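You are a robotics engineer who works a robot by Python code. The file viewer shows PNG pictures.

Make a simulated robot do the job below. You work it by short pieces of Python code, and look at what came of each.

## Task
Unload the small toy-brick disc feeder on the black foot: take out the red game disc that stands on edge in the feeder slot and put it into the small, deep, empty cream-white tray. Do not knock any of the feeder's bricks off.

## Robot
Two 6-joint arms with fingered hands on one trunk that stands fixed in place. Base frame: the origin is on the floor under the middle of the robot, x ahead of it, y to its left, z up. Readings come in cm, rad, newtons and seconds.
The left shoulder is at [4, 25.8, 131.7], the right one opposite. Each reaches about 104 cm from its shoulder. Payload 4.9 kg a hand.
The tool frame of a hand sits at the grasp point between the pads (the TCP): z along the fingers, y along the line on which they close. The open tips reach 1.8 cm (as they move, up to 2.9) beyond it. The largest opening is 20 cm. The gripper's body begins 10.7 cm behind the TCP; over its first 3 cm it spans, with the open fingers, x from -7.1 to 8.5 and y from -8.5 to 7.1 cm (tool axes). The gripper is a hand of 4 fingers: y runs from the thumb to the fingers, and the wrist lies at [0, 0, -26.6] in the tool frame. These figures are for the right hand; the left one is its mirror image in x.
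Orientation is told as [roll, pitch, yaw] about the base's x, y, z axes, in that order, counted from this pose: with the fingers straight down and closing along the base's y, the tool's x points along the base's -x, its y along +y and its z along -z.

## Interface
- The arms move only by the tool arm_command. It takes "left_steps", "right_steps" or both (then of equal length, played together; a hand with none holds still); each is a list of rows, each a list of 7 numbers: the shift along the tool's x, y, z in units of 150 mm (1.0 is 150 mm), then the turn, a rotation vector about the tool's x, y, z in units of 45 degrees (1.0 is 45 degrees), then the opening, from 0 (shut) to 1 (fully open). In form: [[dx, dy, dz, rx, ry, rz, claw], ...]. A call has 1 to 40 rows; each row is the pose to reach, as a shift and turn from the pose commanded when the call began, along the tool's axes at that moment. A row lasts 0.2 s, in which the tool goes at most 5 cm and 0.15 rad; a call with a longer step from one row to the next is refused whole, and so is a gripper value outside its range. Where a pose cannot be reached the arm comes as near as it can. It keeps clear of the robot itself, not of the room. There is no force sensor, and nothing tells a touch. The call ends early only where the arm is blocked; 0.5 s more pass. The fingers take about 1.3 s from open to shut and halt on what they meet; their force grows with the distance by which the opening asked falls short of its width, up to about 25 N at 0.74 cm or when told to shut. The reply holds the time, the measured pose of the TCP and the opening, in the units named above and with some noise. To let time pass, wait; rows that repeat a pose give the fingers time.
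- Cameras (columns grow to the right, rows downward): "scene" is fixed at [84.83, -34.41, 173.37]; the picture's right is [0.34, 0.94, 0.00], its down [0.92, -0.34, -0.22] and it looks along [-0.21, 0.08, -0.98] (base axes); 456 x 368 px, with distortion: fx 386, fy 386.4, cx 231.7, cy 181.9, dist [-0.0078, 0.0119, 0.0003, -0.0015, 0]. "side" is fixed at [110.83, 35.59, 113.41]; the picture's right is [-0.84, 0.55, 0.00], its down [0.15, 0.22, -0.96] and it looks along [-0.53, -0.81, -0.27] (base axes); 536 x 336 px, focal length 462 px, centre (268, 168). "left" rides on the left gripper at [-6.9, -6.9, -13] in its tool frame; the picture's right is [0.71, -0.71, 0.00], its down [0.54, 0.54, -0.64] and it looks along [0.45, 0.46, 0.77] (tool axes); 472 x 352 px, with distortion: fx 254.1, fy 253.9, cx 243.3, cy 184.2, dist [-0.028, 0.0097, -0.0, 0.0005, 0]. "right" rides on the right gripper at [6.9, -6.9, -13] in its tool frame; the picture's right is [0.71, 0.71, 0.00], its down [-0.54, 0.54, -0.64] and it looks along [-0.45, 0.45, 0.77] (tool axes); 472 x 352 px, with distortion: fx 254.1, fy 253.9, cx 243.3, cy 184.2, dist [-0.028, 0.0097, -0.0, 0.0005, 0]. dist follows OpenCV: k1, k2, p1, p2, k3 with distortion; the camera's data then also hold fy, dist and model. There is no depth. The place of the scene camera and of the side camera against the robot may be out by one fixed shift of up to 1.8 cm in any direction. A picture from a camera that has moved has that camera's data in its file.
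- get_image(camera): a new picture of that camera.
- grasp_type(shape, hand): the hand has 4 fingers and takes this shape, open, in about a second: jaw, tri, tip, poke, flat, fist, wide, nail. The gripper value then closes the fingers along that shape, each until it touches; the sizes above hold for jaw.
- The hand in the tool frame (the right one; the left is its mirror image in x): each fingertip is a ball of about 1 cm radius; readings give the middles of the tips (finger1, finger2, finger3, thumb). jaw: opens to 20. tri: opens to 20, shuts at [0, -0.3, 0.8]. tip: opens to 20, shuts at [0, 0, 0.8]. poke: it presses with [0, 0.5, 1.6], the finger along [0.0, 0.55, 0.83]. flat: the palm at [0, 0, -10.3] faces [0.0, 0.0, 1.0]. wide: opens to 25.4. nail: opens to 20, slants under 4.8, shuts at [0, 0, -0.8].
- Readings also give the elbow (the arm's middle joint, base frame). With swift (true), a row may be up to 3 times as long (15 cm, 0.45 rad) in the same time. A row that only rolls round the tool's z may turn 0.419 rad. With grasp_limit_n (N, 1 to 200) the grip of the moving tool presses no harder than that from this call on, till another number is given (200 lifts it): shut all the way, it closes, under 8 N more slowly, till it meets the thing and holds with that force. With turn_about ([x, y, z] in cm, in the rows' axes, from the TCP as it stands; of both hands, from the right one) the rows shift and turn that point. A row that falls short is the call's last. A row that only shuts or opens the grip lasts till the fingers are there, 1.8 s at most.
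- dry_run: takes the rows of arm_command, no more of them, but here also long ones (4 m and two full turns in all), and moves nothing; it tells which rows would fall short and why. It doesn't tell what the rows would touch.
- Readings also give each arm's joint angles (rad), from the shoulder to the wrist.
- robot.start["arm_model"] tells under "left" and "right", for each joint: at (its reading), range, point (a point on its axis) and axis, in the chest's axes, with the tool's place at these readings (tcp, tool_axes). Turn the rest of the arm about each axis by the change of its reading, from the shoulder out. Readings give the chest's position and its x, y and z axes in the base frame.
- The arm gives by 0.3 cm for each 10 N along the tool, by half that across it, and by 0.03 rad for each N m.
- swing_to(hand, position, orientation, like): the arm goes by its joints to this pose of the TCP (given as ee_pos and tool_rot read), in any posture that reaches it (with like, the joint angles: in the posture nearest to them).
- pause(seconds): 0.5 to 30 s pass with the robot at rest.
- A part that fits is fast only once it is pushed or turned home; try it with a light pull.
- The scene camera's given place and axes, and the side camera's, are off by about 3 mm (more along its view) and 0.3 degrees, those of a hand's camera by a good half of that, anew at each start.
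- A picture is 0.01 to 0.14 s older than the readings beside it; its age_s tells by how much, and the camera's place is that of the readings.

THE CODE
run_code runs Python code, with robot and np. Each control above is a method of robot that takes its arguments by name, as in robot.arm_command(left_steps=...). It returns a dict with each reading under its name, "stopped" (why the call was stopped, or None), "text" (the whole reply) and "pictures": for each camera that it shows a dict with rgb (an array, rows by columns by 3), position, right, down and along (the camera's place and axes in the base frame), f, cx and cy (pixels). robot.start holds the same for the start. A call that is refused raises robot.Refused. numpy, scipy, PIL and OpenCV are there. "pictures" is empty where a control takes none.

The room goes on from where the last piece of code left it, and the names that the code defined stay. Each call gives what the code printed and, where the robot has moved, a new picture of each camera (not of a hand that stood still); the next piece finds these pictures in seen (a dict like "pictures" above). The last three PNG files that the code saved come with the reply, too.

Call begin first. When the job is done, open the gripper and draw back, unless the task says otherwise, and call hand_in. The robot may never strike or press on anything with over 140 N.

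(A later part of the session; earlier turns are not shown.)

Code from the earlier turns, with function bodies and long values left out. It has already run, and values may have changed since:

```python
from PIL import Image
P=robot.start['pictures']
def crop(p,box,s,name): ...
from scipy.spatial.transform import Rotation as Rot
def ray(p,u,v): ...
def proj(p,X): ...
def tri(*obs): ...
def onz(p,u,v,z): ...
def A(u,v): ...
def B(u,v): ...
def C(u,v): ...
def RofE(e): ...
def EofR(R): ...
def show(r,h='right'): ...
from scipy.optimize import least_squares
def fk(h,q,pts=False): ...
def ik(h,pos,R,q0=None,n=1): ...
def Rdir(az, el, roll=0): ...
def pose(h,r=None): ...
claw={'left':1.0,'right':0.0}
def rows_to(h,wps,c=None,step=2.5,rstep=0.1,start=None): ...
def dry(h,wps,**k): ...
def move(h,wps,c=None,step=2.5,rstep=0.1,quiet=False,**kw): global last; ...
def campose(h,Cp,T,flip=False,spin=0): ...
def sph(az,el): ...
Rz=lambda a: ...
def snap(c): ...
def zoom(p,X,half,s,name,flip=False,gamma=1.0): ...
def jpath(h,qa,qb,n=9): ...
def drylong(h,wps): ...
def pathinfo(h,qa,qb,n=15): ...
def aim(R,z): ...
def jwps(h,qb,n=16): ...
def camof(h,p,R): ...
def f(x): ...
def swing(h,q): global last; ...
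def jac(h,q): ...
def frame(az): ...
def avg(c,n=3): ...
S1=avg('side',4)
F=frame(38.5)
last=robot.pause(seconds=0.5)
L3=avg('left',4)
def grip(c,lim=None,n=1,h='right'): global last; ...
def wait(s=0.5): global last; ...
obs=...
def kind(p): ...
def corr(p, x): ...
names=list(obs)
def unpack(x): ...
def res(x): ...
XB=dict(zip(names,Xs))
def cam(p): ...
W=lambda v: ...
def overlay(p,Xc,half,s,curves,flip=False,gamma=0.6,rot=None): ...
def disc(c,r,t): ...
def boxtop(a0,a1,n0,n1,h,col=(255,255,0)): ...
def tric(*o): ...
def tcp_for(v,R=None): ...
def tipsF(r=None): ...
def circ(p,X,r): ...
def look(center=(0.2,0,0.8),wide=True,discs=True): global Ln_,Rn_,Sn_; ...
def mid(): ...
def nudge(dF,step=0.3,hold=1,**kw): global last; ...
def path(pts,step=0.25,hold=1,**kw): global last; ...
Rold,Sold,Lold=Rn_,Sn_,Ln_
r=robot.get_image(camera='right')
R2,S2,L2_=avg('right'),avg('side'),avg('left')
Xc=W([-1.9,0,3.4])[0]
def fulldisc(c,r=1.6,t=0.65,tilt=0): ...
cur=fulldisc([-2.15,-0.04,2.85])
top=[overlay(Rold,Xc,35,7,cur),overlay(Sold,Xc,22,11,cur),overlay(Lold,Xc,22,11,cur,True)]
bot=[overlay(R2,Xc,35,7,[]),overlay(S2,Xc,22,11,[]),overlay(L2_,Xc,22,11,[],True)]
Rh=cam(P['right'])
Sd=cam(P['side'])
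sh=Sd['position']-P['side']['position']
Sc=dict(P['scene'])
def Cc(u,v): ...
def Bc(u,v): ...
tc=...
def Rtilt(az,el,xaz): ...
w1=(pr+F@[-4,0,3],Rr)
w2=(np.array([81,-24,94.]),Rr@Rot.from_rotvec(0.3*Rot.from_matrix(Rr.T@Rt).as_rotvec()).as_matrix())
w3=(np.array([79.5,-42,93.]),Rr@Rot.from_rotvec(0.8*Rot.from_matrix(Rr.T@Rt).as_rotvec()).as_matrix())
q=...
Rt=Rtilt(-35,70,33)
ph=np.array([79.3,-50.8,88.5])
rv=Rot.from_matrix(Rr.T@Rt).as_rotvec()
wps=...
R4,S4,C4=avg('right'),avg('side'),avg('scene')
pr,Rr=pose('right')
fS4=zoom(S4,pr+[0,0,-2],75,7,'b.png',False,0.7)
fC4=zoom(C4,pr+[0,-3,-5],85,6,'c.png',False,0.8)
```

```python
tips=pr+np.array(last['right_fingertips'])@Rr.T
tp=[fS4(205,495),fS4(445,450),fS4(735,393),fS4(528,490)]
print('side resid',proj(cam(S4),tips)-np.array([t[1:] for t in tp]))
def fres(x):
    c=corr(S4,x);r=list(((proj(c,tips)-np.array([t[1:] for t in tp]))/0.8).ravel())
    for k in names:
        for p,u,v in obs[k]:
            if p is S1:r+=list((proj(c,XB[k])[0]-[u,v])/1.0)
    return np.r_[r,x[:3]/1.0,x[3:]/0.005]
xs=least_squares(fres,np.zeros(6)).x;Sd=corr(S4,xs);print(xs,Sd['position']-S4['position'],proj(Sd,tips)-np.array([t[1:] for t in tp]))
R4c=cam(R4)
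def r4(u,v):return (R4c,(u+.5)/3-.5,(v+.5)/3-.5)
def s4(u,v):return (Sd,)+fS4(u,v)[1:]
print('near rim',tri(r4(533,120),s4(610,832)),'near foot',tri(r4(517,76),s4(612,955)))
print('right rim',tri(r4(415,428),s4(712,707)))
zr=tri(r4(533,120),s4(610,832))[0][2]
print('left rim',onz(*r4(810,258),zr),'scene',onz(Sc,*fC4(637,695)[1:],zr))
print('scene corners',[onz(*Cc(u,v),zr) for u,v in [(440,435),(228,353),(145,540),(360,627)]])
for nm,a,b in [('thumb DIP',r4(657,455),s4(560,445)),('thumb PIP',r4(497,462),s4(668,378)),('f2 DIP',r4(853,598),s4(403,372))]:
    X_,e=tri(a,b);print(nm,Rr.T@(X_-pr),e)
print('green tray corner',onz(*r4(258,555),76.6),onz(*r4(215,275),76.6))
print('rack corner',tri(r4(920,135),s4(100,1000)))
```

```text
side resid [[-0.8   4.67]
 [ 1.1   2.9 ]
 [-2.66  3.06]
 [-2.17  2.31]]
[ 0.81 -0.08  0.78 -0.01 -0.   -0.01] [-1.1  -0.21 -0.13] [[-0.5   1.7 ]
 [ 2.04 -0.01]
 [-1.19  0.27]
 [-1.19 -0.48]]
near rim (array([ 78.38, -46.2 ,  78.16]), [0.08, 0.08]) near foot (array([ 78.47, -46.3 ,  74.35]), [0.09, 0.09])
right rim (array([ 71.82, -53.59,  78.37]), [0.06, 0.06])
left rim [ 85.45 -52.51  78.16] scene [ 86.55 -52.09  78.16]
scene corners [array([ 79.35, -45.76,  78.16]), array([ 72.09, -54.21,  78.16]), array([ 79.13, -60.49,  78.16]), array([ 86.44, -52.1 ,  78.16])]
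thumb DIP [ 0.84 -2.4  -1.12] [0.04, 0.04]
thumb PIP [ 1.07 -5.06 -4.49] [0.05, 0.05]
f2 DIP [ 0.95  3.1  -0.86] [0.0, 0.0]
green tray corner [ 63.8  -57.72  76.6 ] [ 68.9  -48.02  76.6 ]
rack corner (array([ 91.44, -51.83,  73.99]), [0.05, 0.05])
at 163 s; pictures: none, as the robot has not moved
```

```python
TC=np.array([78.45,-53.4]);ta=sph(49.3,0)[:2];tn=sph(139.3,0)[:2];HL,HW=5.45,4.7
def chain(P_,n=8):
    P_=np.array(P_,float);return np.vstack([np.linspace(P_[i],P_[i+1],n) for i in range(len(P_)-1)])
def fingers(o):
    return np.vstack([chain([[0,-1.05-o,.85],[0,-2.5-.85*o,-1.1],[0,-5.1-.5*o,-4.5]]),chain([[0,1.05+o,.85],[0,3.0+.85*o,-.9],[0,4.8+.5*o,-3.9]])])
FG=np.vstack([fingers(0),fingers(0.6)])
def walld(Xw):
    d=Xw[:,:2]-TC;u=np.abs(d@ta)-HL;v=np.abs(d@tn)-HW
    out=np.hypot(np.maximum(u,0),np.maximum(v,0));ins=np.minimum(np.maximum(u,v),0)
    hd=np.maximum(np.abs(out+ins+0.12)-0.12,0)
    return np.hypot(hd,np.maximum(Xw[:,2]-78.25,0))
th=np.linspace(0,2*np.pi,24);DK=np.stack([-1.45+1.6*np.cos(th),-0.25+0*th,1.4+1.6*np.sin(th)],1)
IDL=np.array([[12.6,0,0],[14.6,0,-1.3],[-12.6,0,0],[-14.6,0,-1.3]])
def evalp(p,R):
    fg=p+FG@R.T;dk=p+DK@R.T;idl=p+IDL@R.T
    return dict(fing=walld(fg).min()-1.2,disc=walld(dk).min()-.35,drop=dk[:,2].min()-74.55-0.1,idle=idl[:,2].min()-1.15-74.35,bottle=np.linalg.norm(idl[:,:2]-[73.3,-68.3],axis=1).min()-6.2,rack=np.linalg.norm(idl[:,:2]-[91.4,-51.8],axis=1).min()-1.2,green=np.linalg.norm(idl[:,:2]-[63.8,-57.7],axis=1).min()-1.2,reach=np.linalg.norm(p-26.6*R[:,2]-[4,-25.8,131.7]))
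best=[]
for az in [-50,-35,-20]:
  for el in [66,68,70,72]:
    for xaz in [30,36,42]:
      R=Rtilt(az,el,xaz)
      for da in [-1,0,1,2]:
        for dn in [0,-0.7,-1.4]:
          for z in np.arange(77.2,80,0.2):
            p=np.r_[TC+da*ta+dn*tn,z];e=evalp(p,R)
            if e['fing']>0.6 and e['disc']>0.8 and e['drop']>0.25 and e['idle']>1.0 and e['bottle']>2.5 and e['rack']>2 and e['green']>1.2 and e['reach']<76.6:
                best.append((round(e['drop'],2),az,el,xaz,da,dn,round(z,1),{k:round(float(v),1) for k,v in e.items()}));break
best.sort(key=lambda a:a[0])
for b in best[:12]:print(b)
```

```text
(np.float64(1.14), -20, 72, 30, -1, -0.7, np.float64(79.0), {'fing': 0.7, 'disc': 1.2, 'drop': 1.1, 'idle': 1.1, 'bottle': 2.6, 'rack': 3.5, 'green': 3.8, 'reach': 76.6})
(np.float64(1.24), -35, 70, 30, -1, -0.7, np.float64(79.0), {'fing': 0.7, 'disc': 1.1, 'drop': 1.2, 'idle': 1.8, 'bottle': 2.7, 'rack': 3.5, 'green': 3.7, 'reach': 76.1})
(np.float64(1.24), -35, 70, 30, 0, -0.7, np.float64(79.0), {'fing': 0.7, 'disc': 2.1, 'drop': 1.2, 'idle': 1.8, 'bottle': 2.9, 'rack': 3.8, 'green': 3.3, 'reach': 76.5})
(np.float64(1.33), -20, 70, 30, 0, -0.7, np.float64(79.2), {'fing': 0.8, 'disc': 2.2, 'drop': 1.3, 'idle': 1.0, 'bottle': 2.7, 'rack': 4.0, 'green': 3.6, 'reach': 76.1})
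(np.float64(1.33), -20, 70, 30, 1, -0.7, np.float64(79.2), {'fing': 0.8, 'disc': 2.9, 'drop': 1.3, 'idle': 1.0, 'bottle': 3.1, 'rack': 4.5, 'green': 3.5, 'reach': 76.4})
(np.float64(1.34), -20, 72, 30, -1, 0, np.float64(79.2), {'fing': 0.7, 'disc': 1.2, 'drop': 1.3, 'idle': 1.3, 'bottle': 3.3, 'rack': 4.2, 'green': 3.2, 'reach': 75.9})
(np.float64(1.34), -20, 72, 30, 0, 0, np.float64(79.2), {'fing': 0.7, 'disc': 2.2, 'drop': 1.3, 'idle': 1.3, 'bottle': 3.5, 'rack': 4.5, 'green': 2.8, 'reach': 76.2})
(np.float64(1.34), -20, 72, 30, 1, 0, np.float64(79.2), {'fing': 0.7, 'disc': 3.2, 'drop': 1.3, 'idle': 1.3, 'bottle': 3.9, 'rack': 5.0, 'green': 2.7, 'reach': 76.5})
(np.float64(1.45), -35, 68, 30, -1, -0.7, np.float64(79.2), {'fing': 0.8, 'disc': 1.1, 'drop': 1.5, 'idle': 1.8, 'bottle': 2.5, 'rack': 3.6, 'green': 3.8, 'reach': 75.4})
(np.float64(1.45), -35, 68, 30, 0, -0.7, np.float64(79.2), {'fing': 0.8, 'disc': 2.1, 'drop': 1.5, 'idle': 1.8, 'bottle': 2.8, 'rack': 4.0, 'green': 3.4, 'reach': 75.8})
(np.float64(1.45), -35, 68, 30, 1, -0.7, np.float64(79.2), {'fing': 0.8, 'disc': 2.8, 'drop': 1.5, 'idle': 1.8, 'bottle': 3.1, 'rack': 4.5, 'green': 3.3, 'reach': 76.1})
(np.float64(1.45), -35, 68, 30, 2, -0.7, np.float64(79.2), {'fing': 0.8, 'disc': 2.6, 'drop': 1.5, 'idle': 1.8, 'bottle': 3.6, 'rack': 5.1, 'green': 3.4, 'reach': 76.5})
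at 163 s; pictures: none, as the robot has not moved
```

```python
Rp=Rtilt(-35,70,30);pp=np.r_[TC+0.2*ta-0.7*tn,78.8];print(pp,evalp(pp,Rp))
wps=[(pp+[0,0,6],Rp),(pp+[0,0,1.5],Rp)]
dry('right',wps+[(pp,Rp)],step=1.0)
move('right',wps,step=0.9)
def look2():
    global R5,S5,fS5
    R5,S5=avg('right'),avg('side');pr,Rr=pose('right')
    Image.fromarray((255*(R5['rgb']/255.)**.75).astype(np.uint8)).resize((472*2,352*2),Image.BICUBIC).save('a.png')
    fS5=zoom(S5,np.r_[TC,80],70,7,'b.png',False,0.7)
    print(evalp(pr,Rr))
look2()
```

```text
[ 79.11 -53.7   78.8 ] {'fing': np.float64(0.5623974558757534), 'disc': np.float64(2.298757167336486), 'drop': np.float64(1.042083561148766), 'idle': np.float64(1.5704177562355142), 'bottle': np.float64(2.9647170191118883), 'rack': np.float64(3.9399776521231082), 'green': np.float64(3.2971127217352034), 'reach': np.float64(76.6225964407993)}
every row is in reach
right fingertips at the last pose, as now bent (base frame): [[89.6, -46.8, 80.4], [79.9, -54.6, 78.4], [68.7, -60.3, 77.0], [78.8, -52.8, 77.6]]
t 165.5 stopped None right pos [79.01, -53.54, 80.23] rot [0.316, 0.135, -2.571] w 0.12 tip
   tips [[13.06, 0.0, -0.14], [0.13, 0.79, 0.74], [-13.16, -0.04, -0.31], [0.02, -0.9, 0.74]] q [0.911, 0.314, 0.0, 0.532, 0.452, -1.353, 1.164] elbow [34.06, -37.12, 112.4]
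{'fing': np.float64(1.5543003047843154), 'disc': np.float64(2.369578687403746), 'drop': np.float64(2.4711627740106876), 'idle': np.float64(3.0341620813074144), 'bottle': np.float64(3.1421653734156356), 'rack': np.float64(4.146150033576397), 'green': np.float64(3.1302459810762633), 'reach': np.float64(76.09426376631784)}
at 166 s; pictures: scene, right, side, a.png, b.png
```

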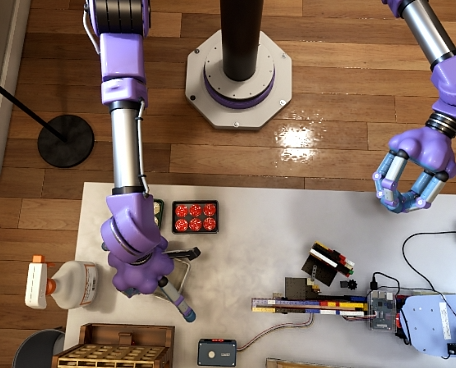

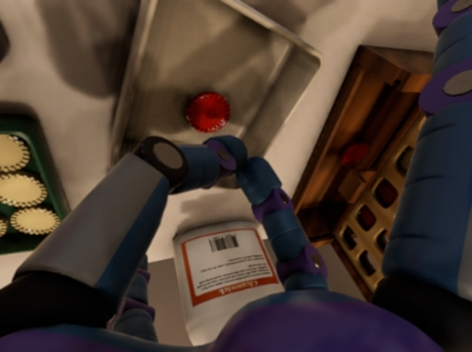

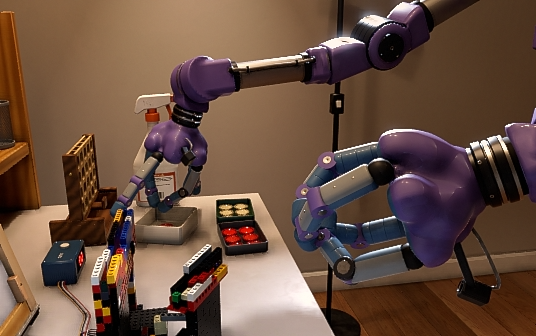

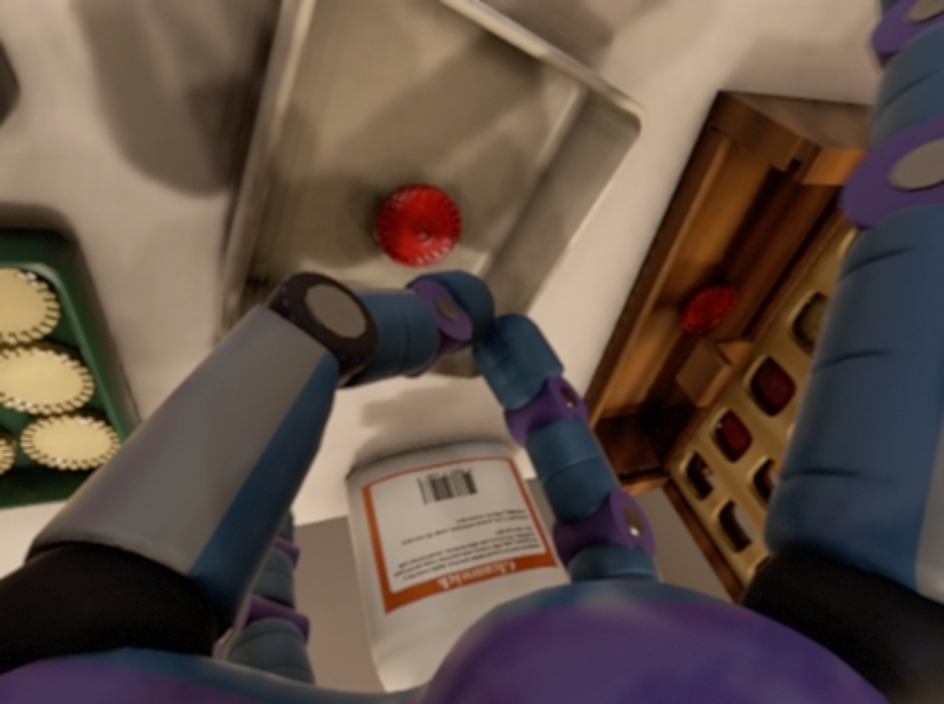

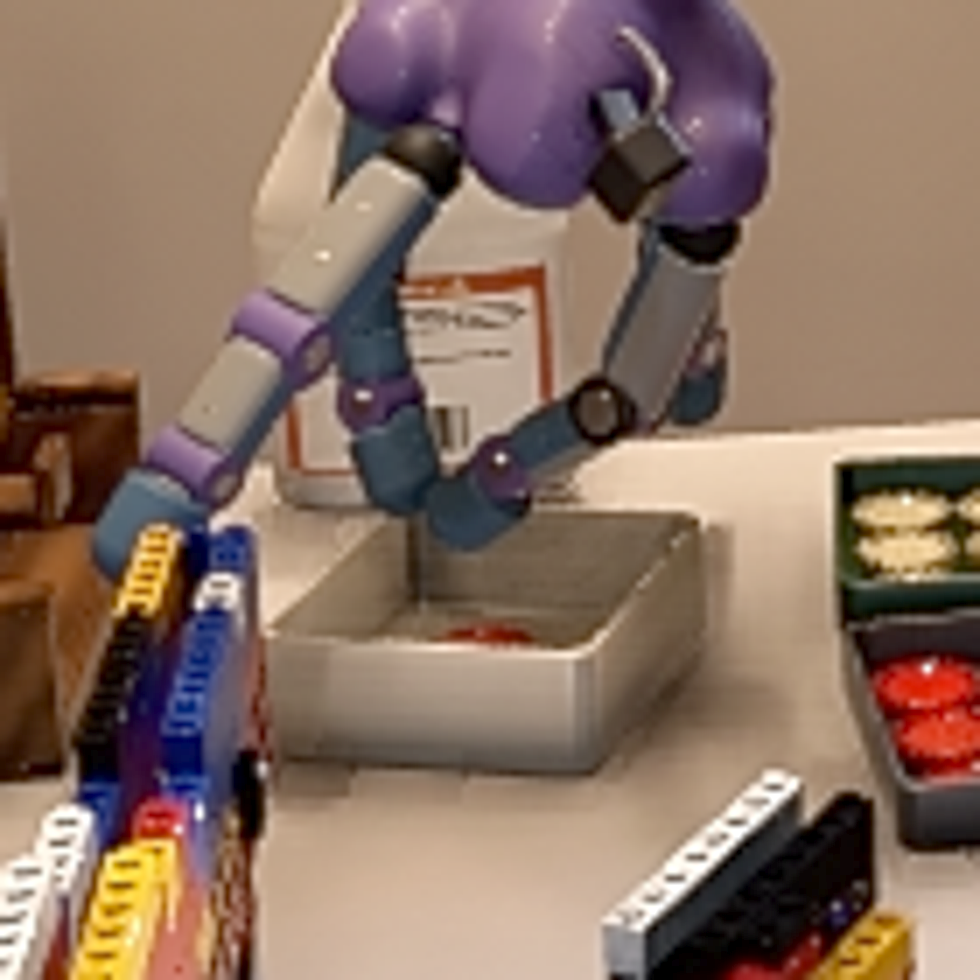

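```python
pr,Rr=pose('right')
move('right',[(pr+[-0.5,0.5,5],Rr),(np.array([76,-46,92.]),Rr)],step=1.5)
R6=avg('right');Image.fromarray((255*(R6['rgb']/255.)**.75).astype(np.uint8)).resize((472*2,352*2),Image.BICUBIC).save('a.png')
move('right',[(np.array([68,-36,103.]),Rr)],step=2.5)
grip(1.0,200)
S6,L6=avg('side',4),avg('left',4);L6['hand']='left'
Xc=W([-3,0,-1.5])[0]
top=np.hstack([overlay(S1,Xc,45,6,[]),overlay(L3,Xc,54,5,[],True)]);bot=np.hstack([overlay(S6,Xc,45,6,[]),overlay(L6,Xc,54,5,[],True)])
Image.fromarray(np.vstack([top,bot])).save('b.png')
```

```text
t 168.6 stopped None right pos [76.14, -45.98, 92.13] rot [0.318, 0.135, -2.571] w 0.06 tip
   tips [[12.62, 0.0, 0.07], [0.13, 0.79, 0.74], [-12.63, 0.0, 0.04], [0.02, -0.79, 0.66]] q [0.73, 0.272, 0.0, 1.166, 0.689, -1.951, 1.515] elbow [30.35, -35.98, 106.93]
t 170.5 stopped None right pos [67.75, -36.23, 102.89] rot [0.319, 0.139, -2.568] w 0.06 tip
   tips [[12.62, 0.0, 0.07], [0.13, 0.79, 0.74], [-12.63, 0.0, 0.04], [0.02, -0.79, 0.66]] q [0.637, 0.143, 0.0, 1.663, 1.063, -2.676, 2.044] elbow [28.85, -31.27, 103.9]
c 1.0 dt 1.7 None w 19.95 [[13.7, -0.01, -0.5], [0.06, 10.96, 0.78], [-14.59, -0.01, -1.33], [0.03, -10.99, 0.85]]
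at 172 s; pictures: scene, right, side, a.png, b.png
```

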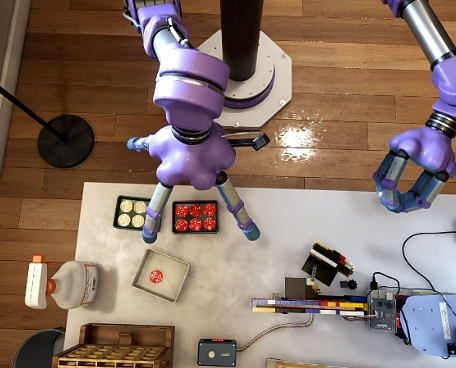

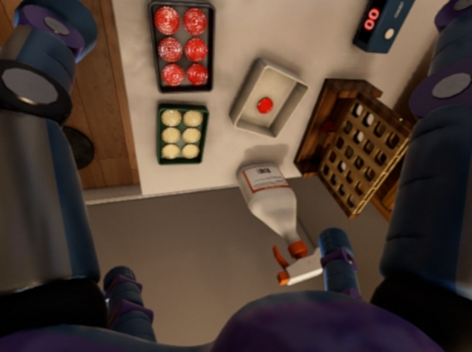

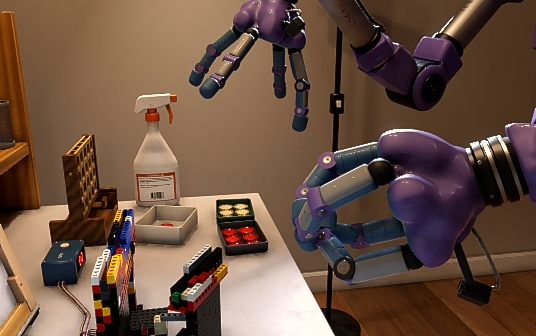

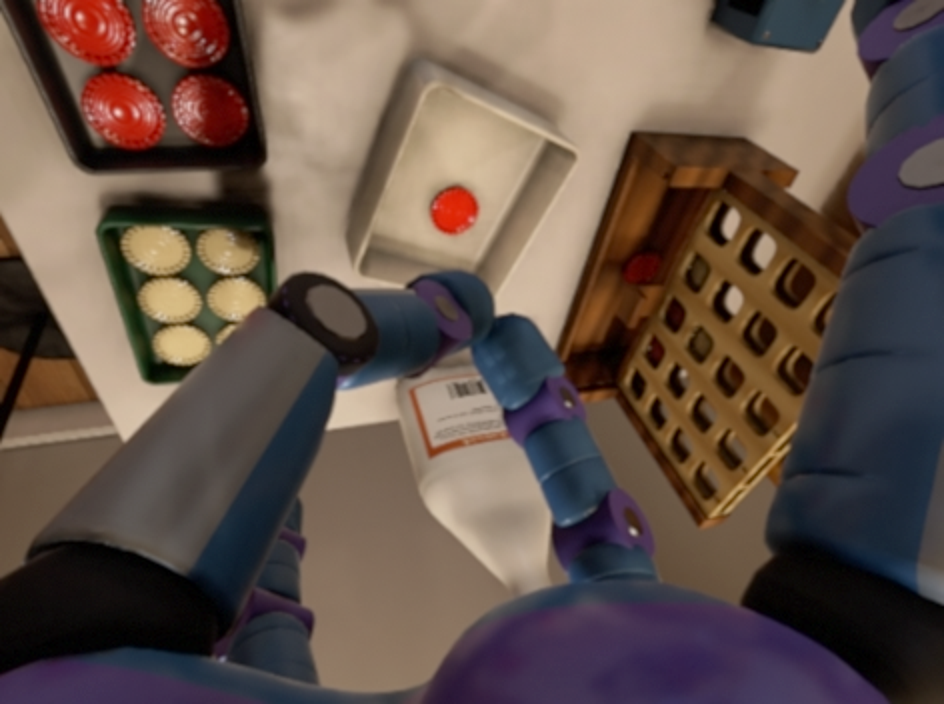

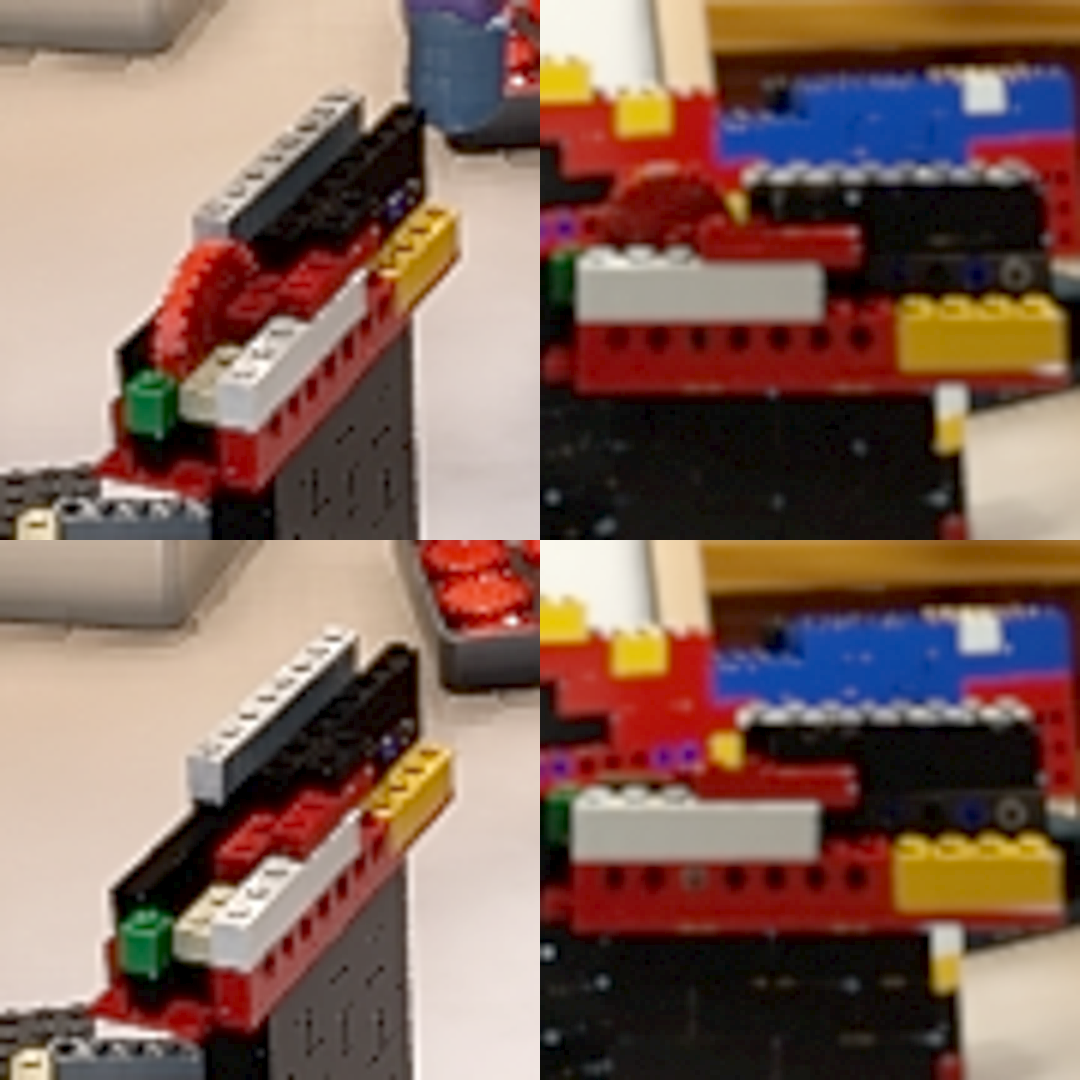

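```python
pl,Rl=pose('left')
move('left',[(pl+F@[0,16,12],Rl)],step=2.5)
last=robot.grasp_type(shape='jaw',hand='left');claw['left']=1.0
pr,Rr=pose('right')
move('right',[(np.array([66,-34,110.]),aim(Rr,sph(-30,-50)))],step=2.5)
last=robot.pause(seconds=2)
C7=avg('scene',4);S7=avg('side',3)
a0=Image.fromarray(P['scene']['rgb']).crop((20,175,456,368)).resize((436*3,193*3),Image.BICUBIC)
a1=Image.fromarray(C7['rgb']).crop((20,175,456,368)).resize((436*3,193*3),Image.BICUBIC)
Image.fromarray(np.vstack([a0,a1])).save('a.png')
b0=Image.fromarray(P['scene']['rgb']).crop((105,235,205,320)).resize((700,595),Image.BICUBIC)
b1=Image.fromarray(C7['rgb']).crop((105,235,205,320)).resize((700,595),Image.BICUBIC)
Image.fromarray(np.hstack([b0,b1])).save('b.png')
```

```text
t 174.5 stopped None left pos [73.1, 12.94, 106.07] rot [1.006, 0.704, -2.855] w 0.01 fist
   tips [[0.33, 0.21, -1.74], [1.49, 0.02, -1.67], [-0.26, -1.3, -1.28], [-0.05, 0.63, -3.46]] q [0.422, 0.168, 0.0, 1.684, 1.442, -1.508, -1.114] elbow [22.05, 32.08, 99.57]
t 176.7 stopped None right pos [66.25, -33.86, 110.0] rot [0.637, 0.31, -2.48] w 19.95 tip
   tips [[13.7, -0.01, -0.5], [0.05, 11.03, 0.79], [-14.59, -0.01, -1.33], [0.03, -10.99, 0.85]] q [0.503, -0.017, 0.0, 1.997, 0.517, -2.347, 1.672] elbow [24.67, -25.06, 100.55]
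at 179 s; pictures: scene, right, left, side, a.png, b.png
```

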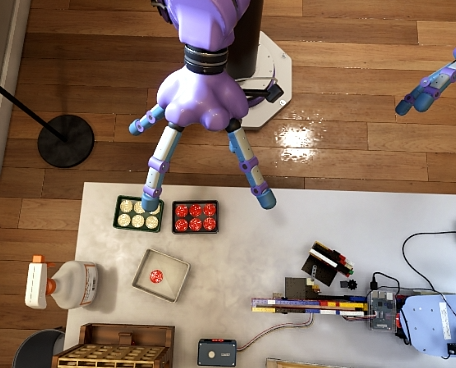

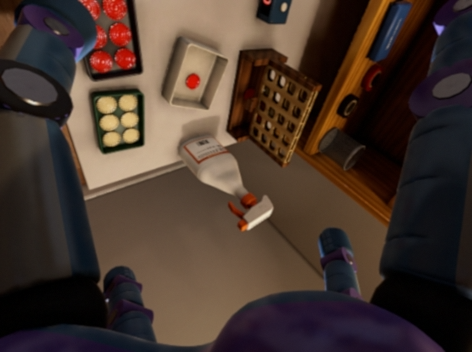

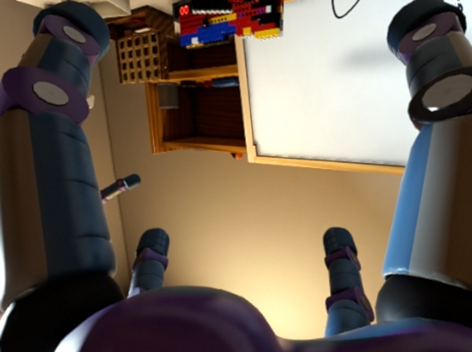

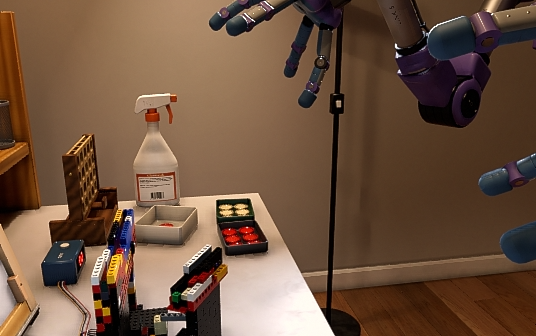

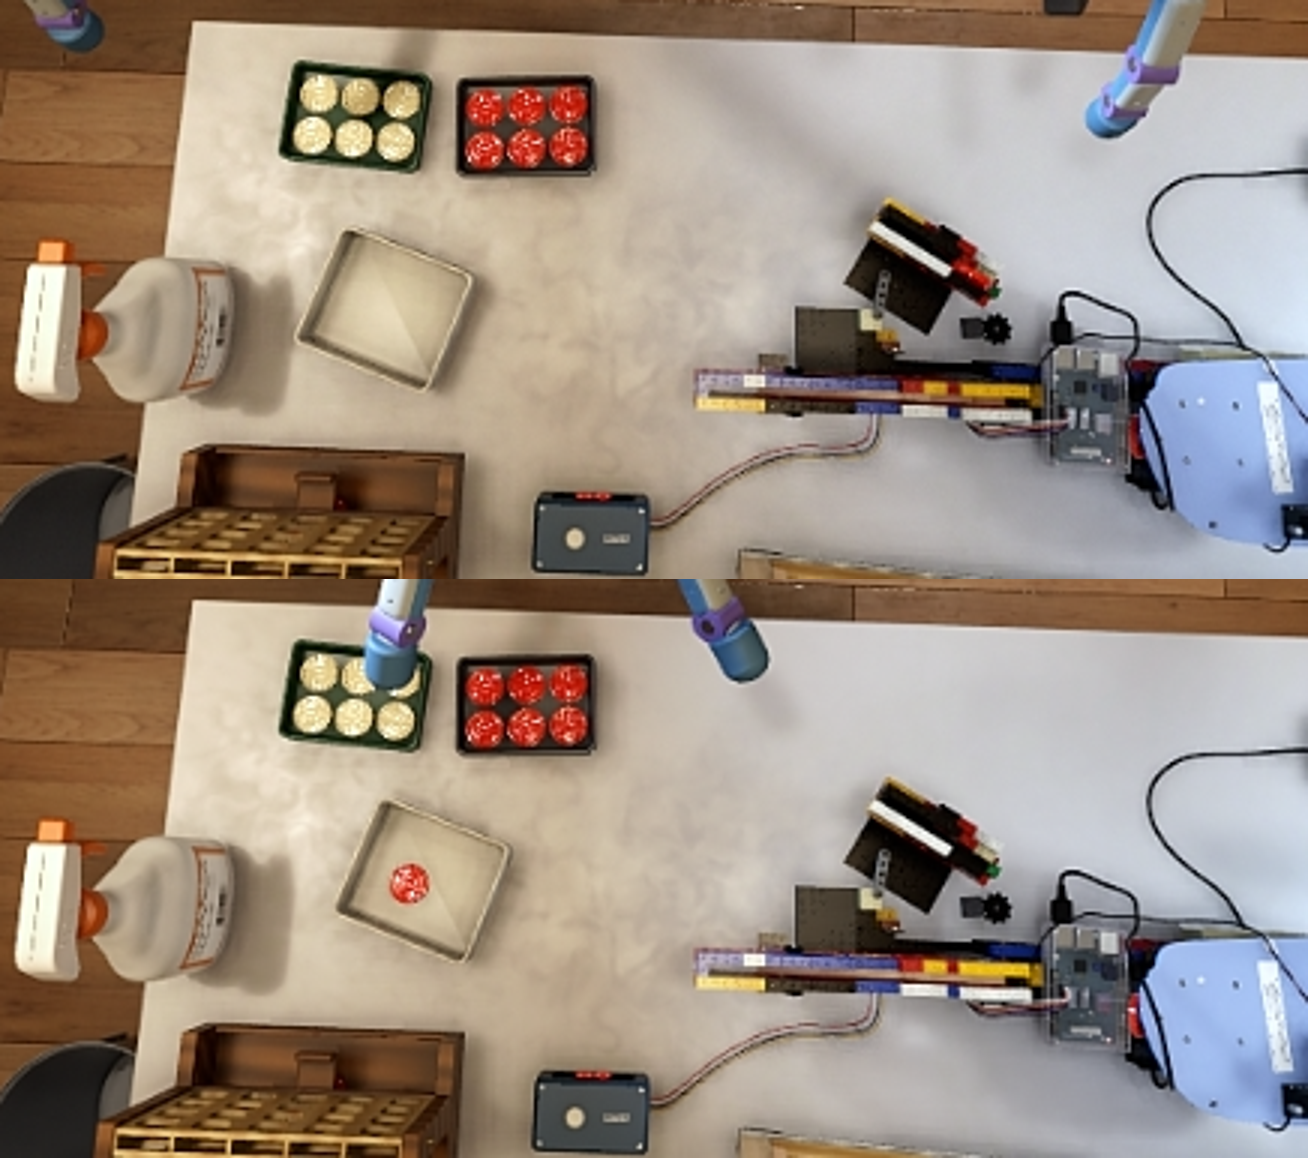

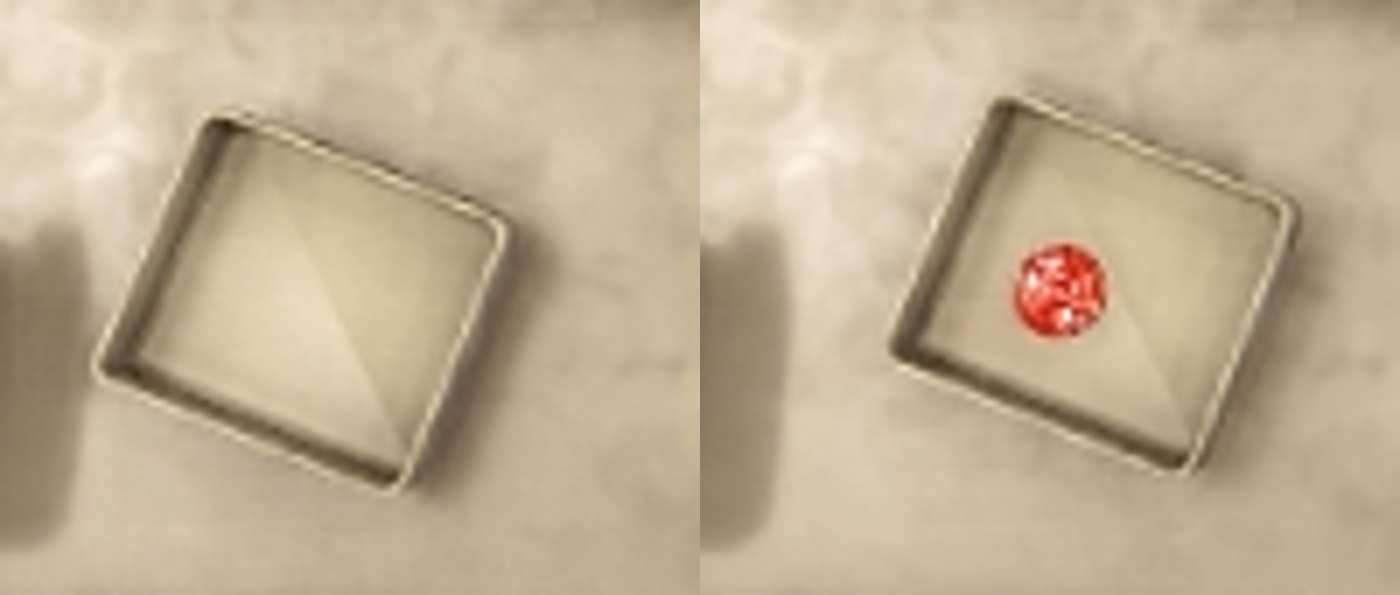

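Request:
hand_in()

```text
Handed in.
```

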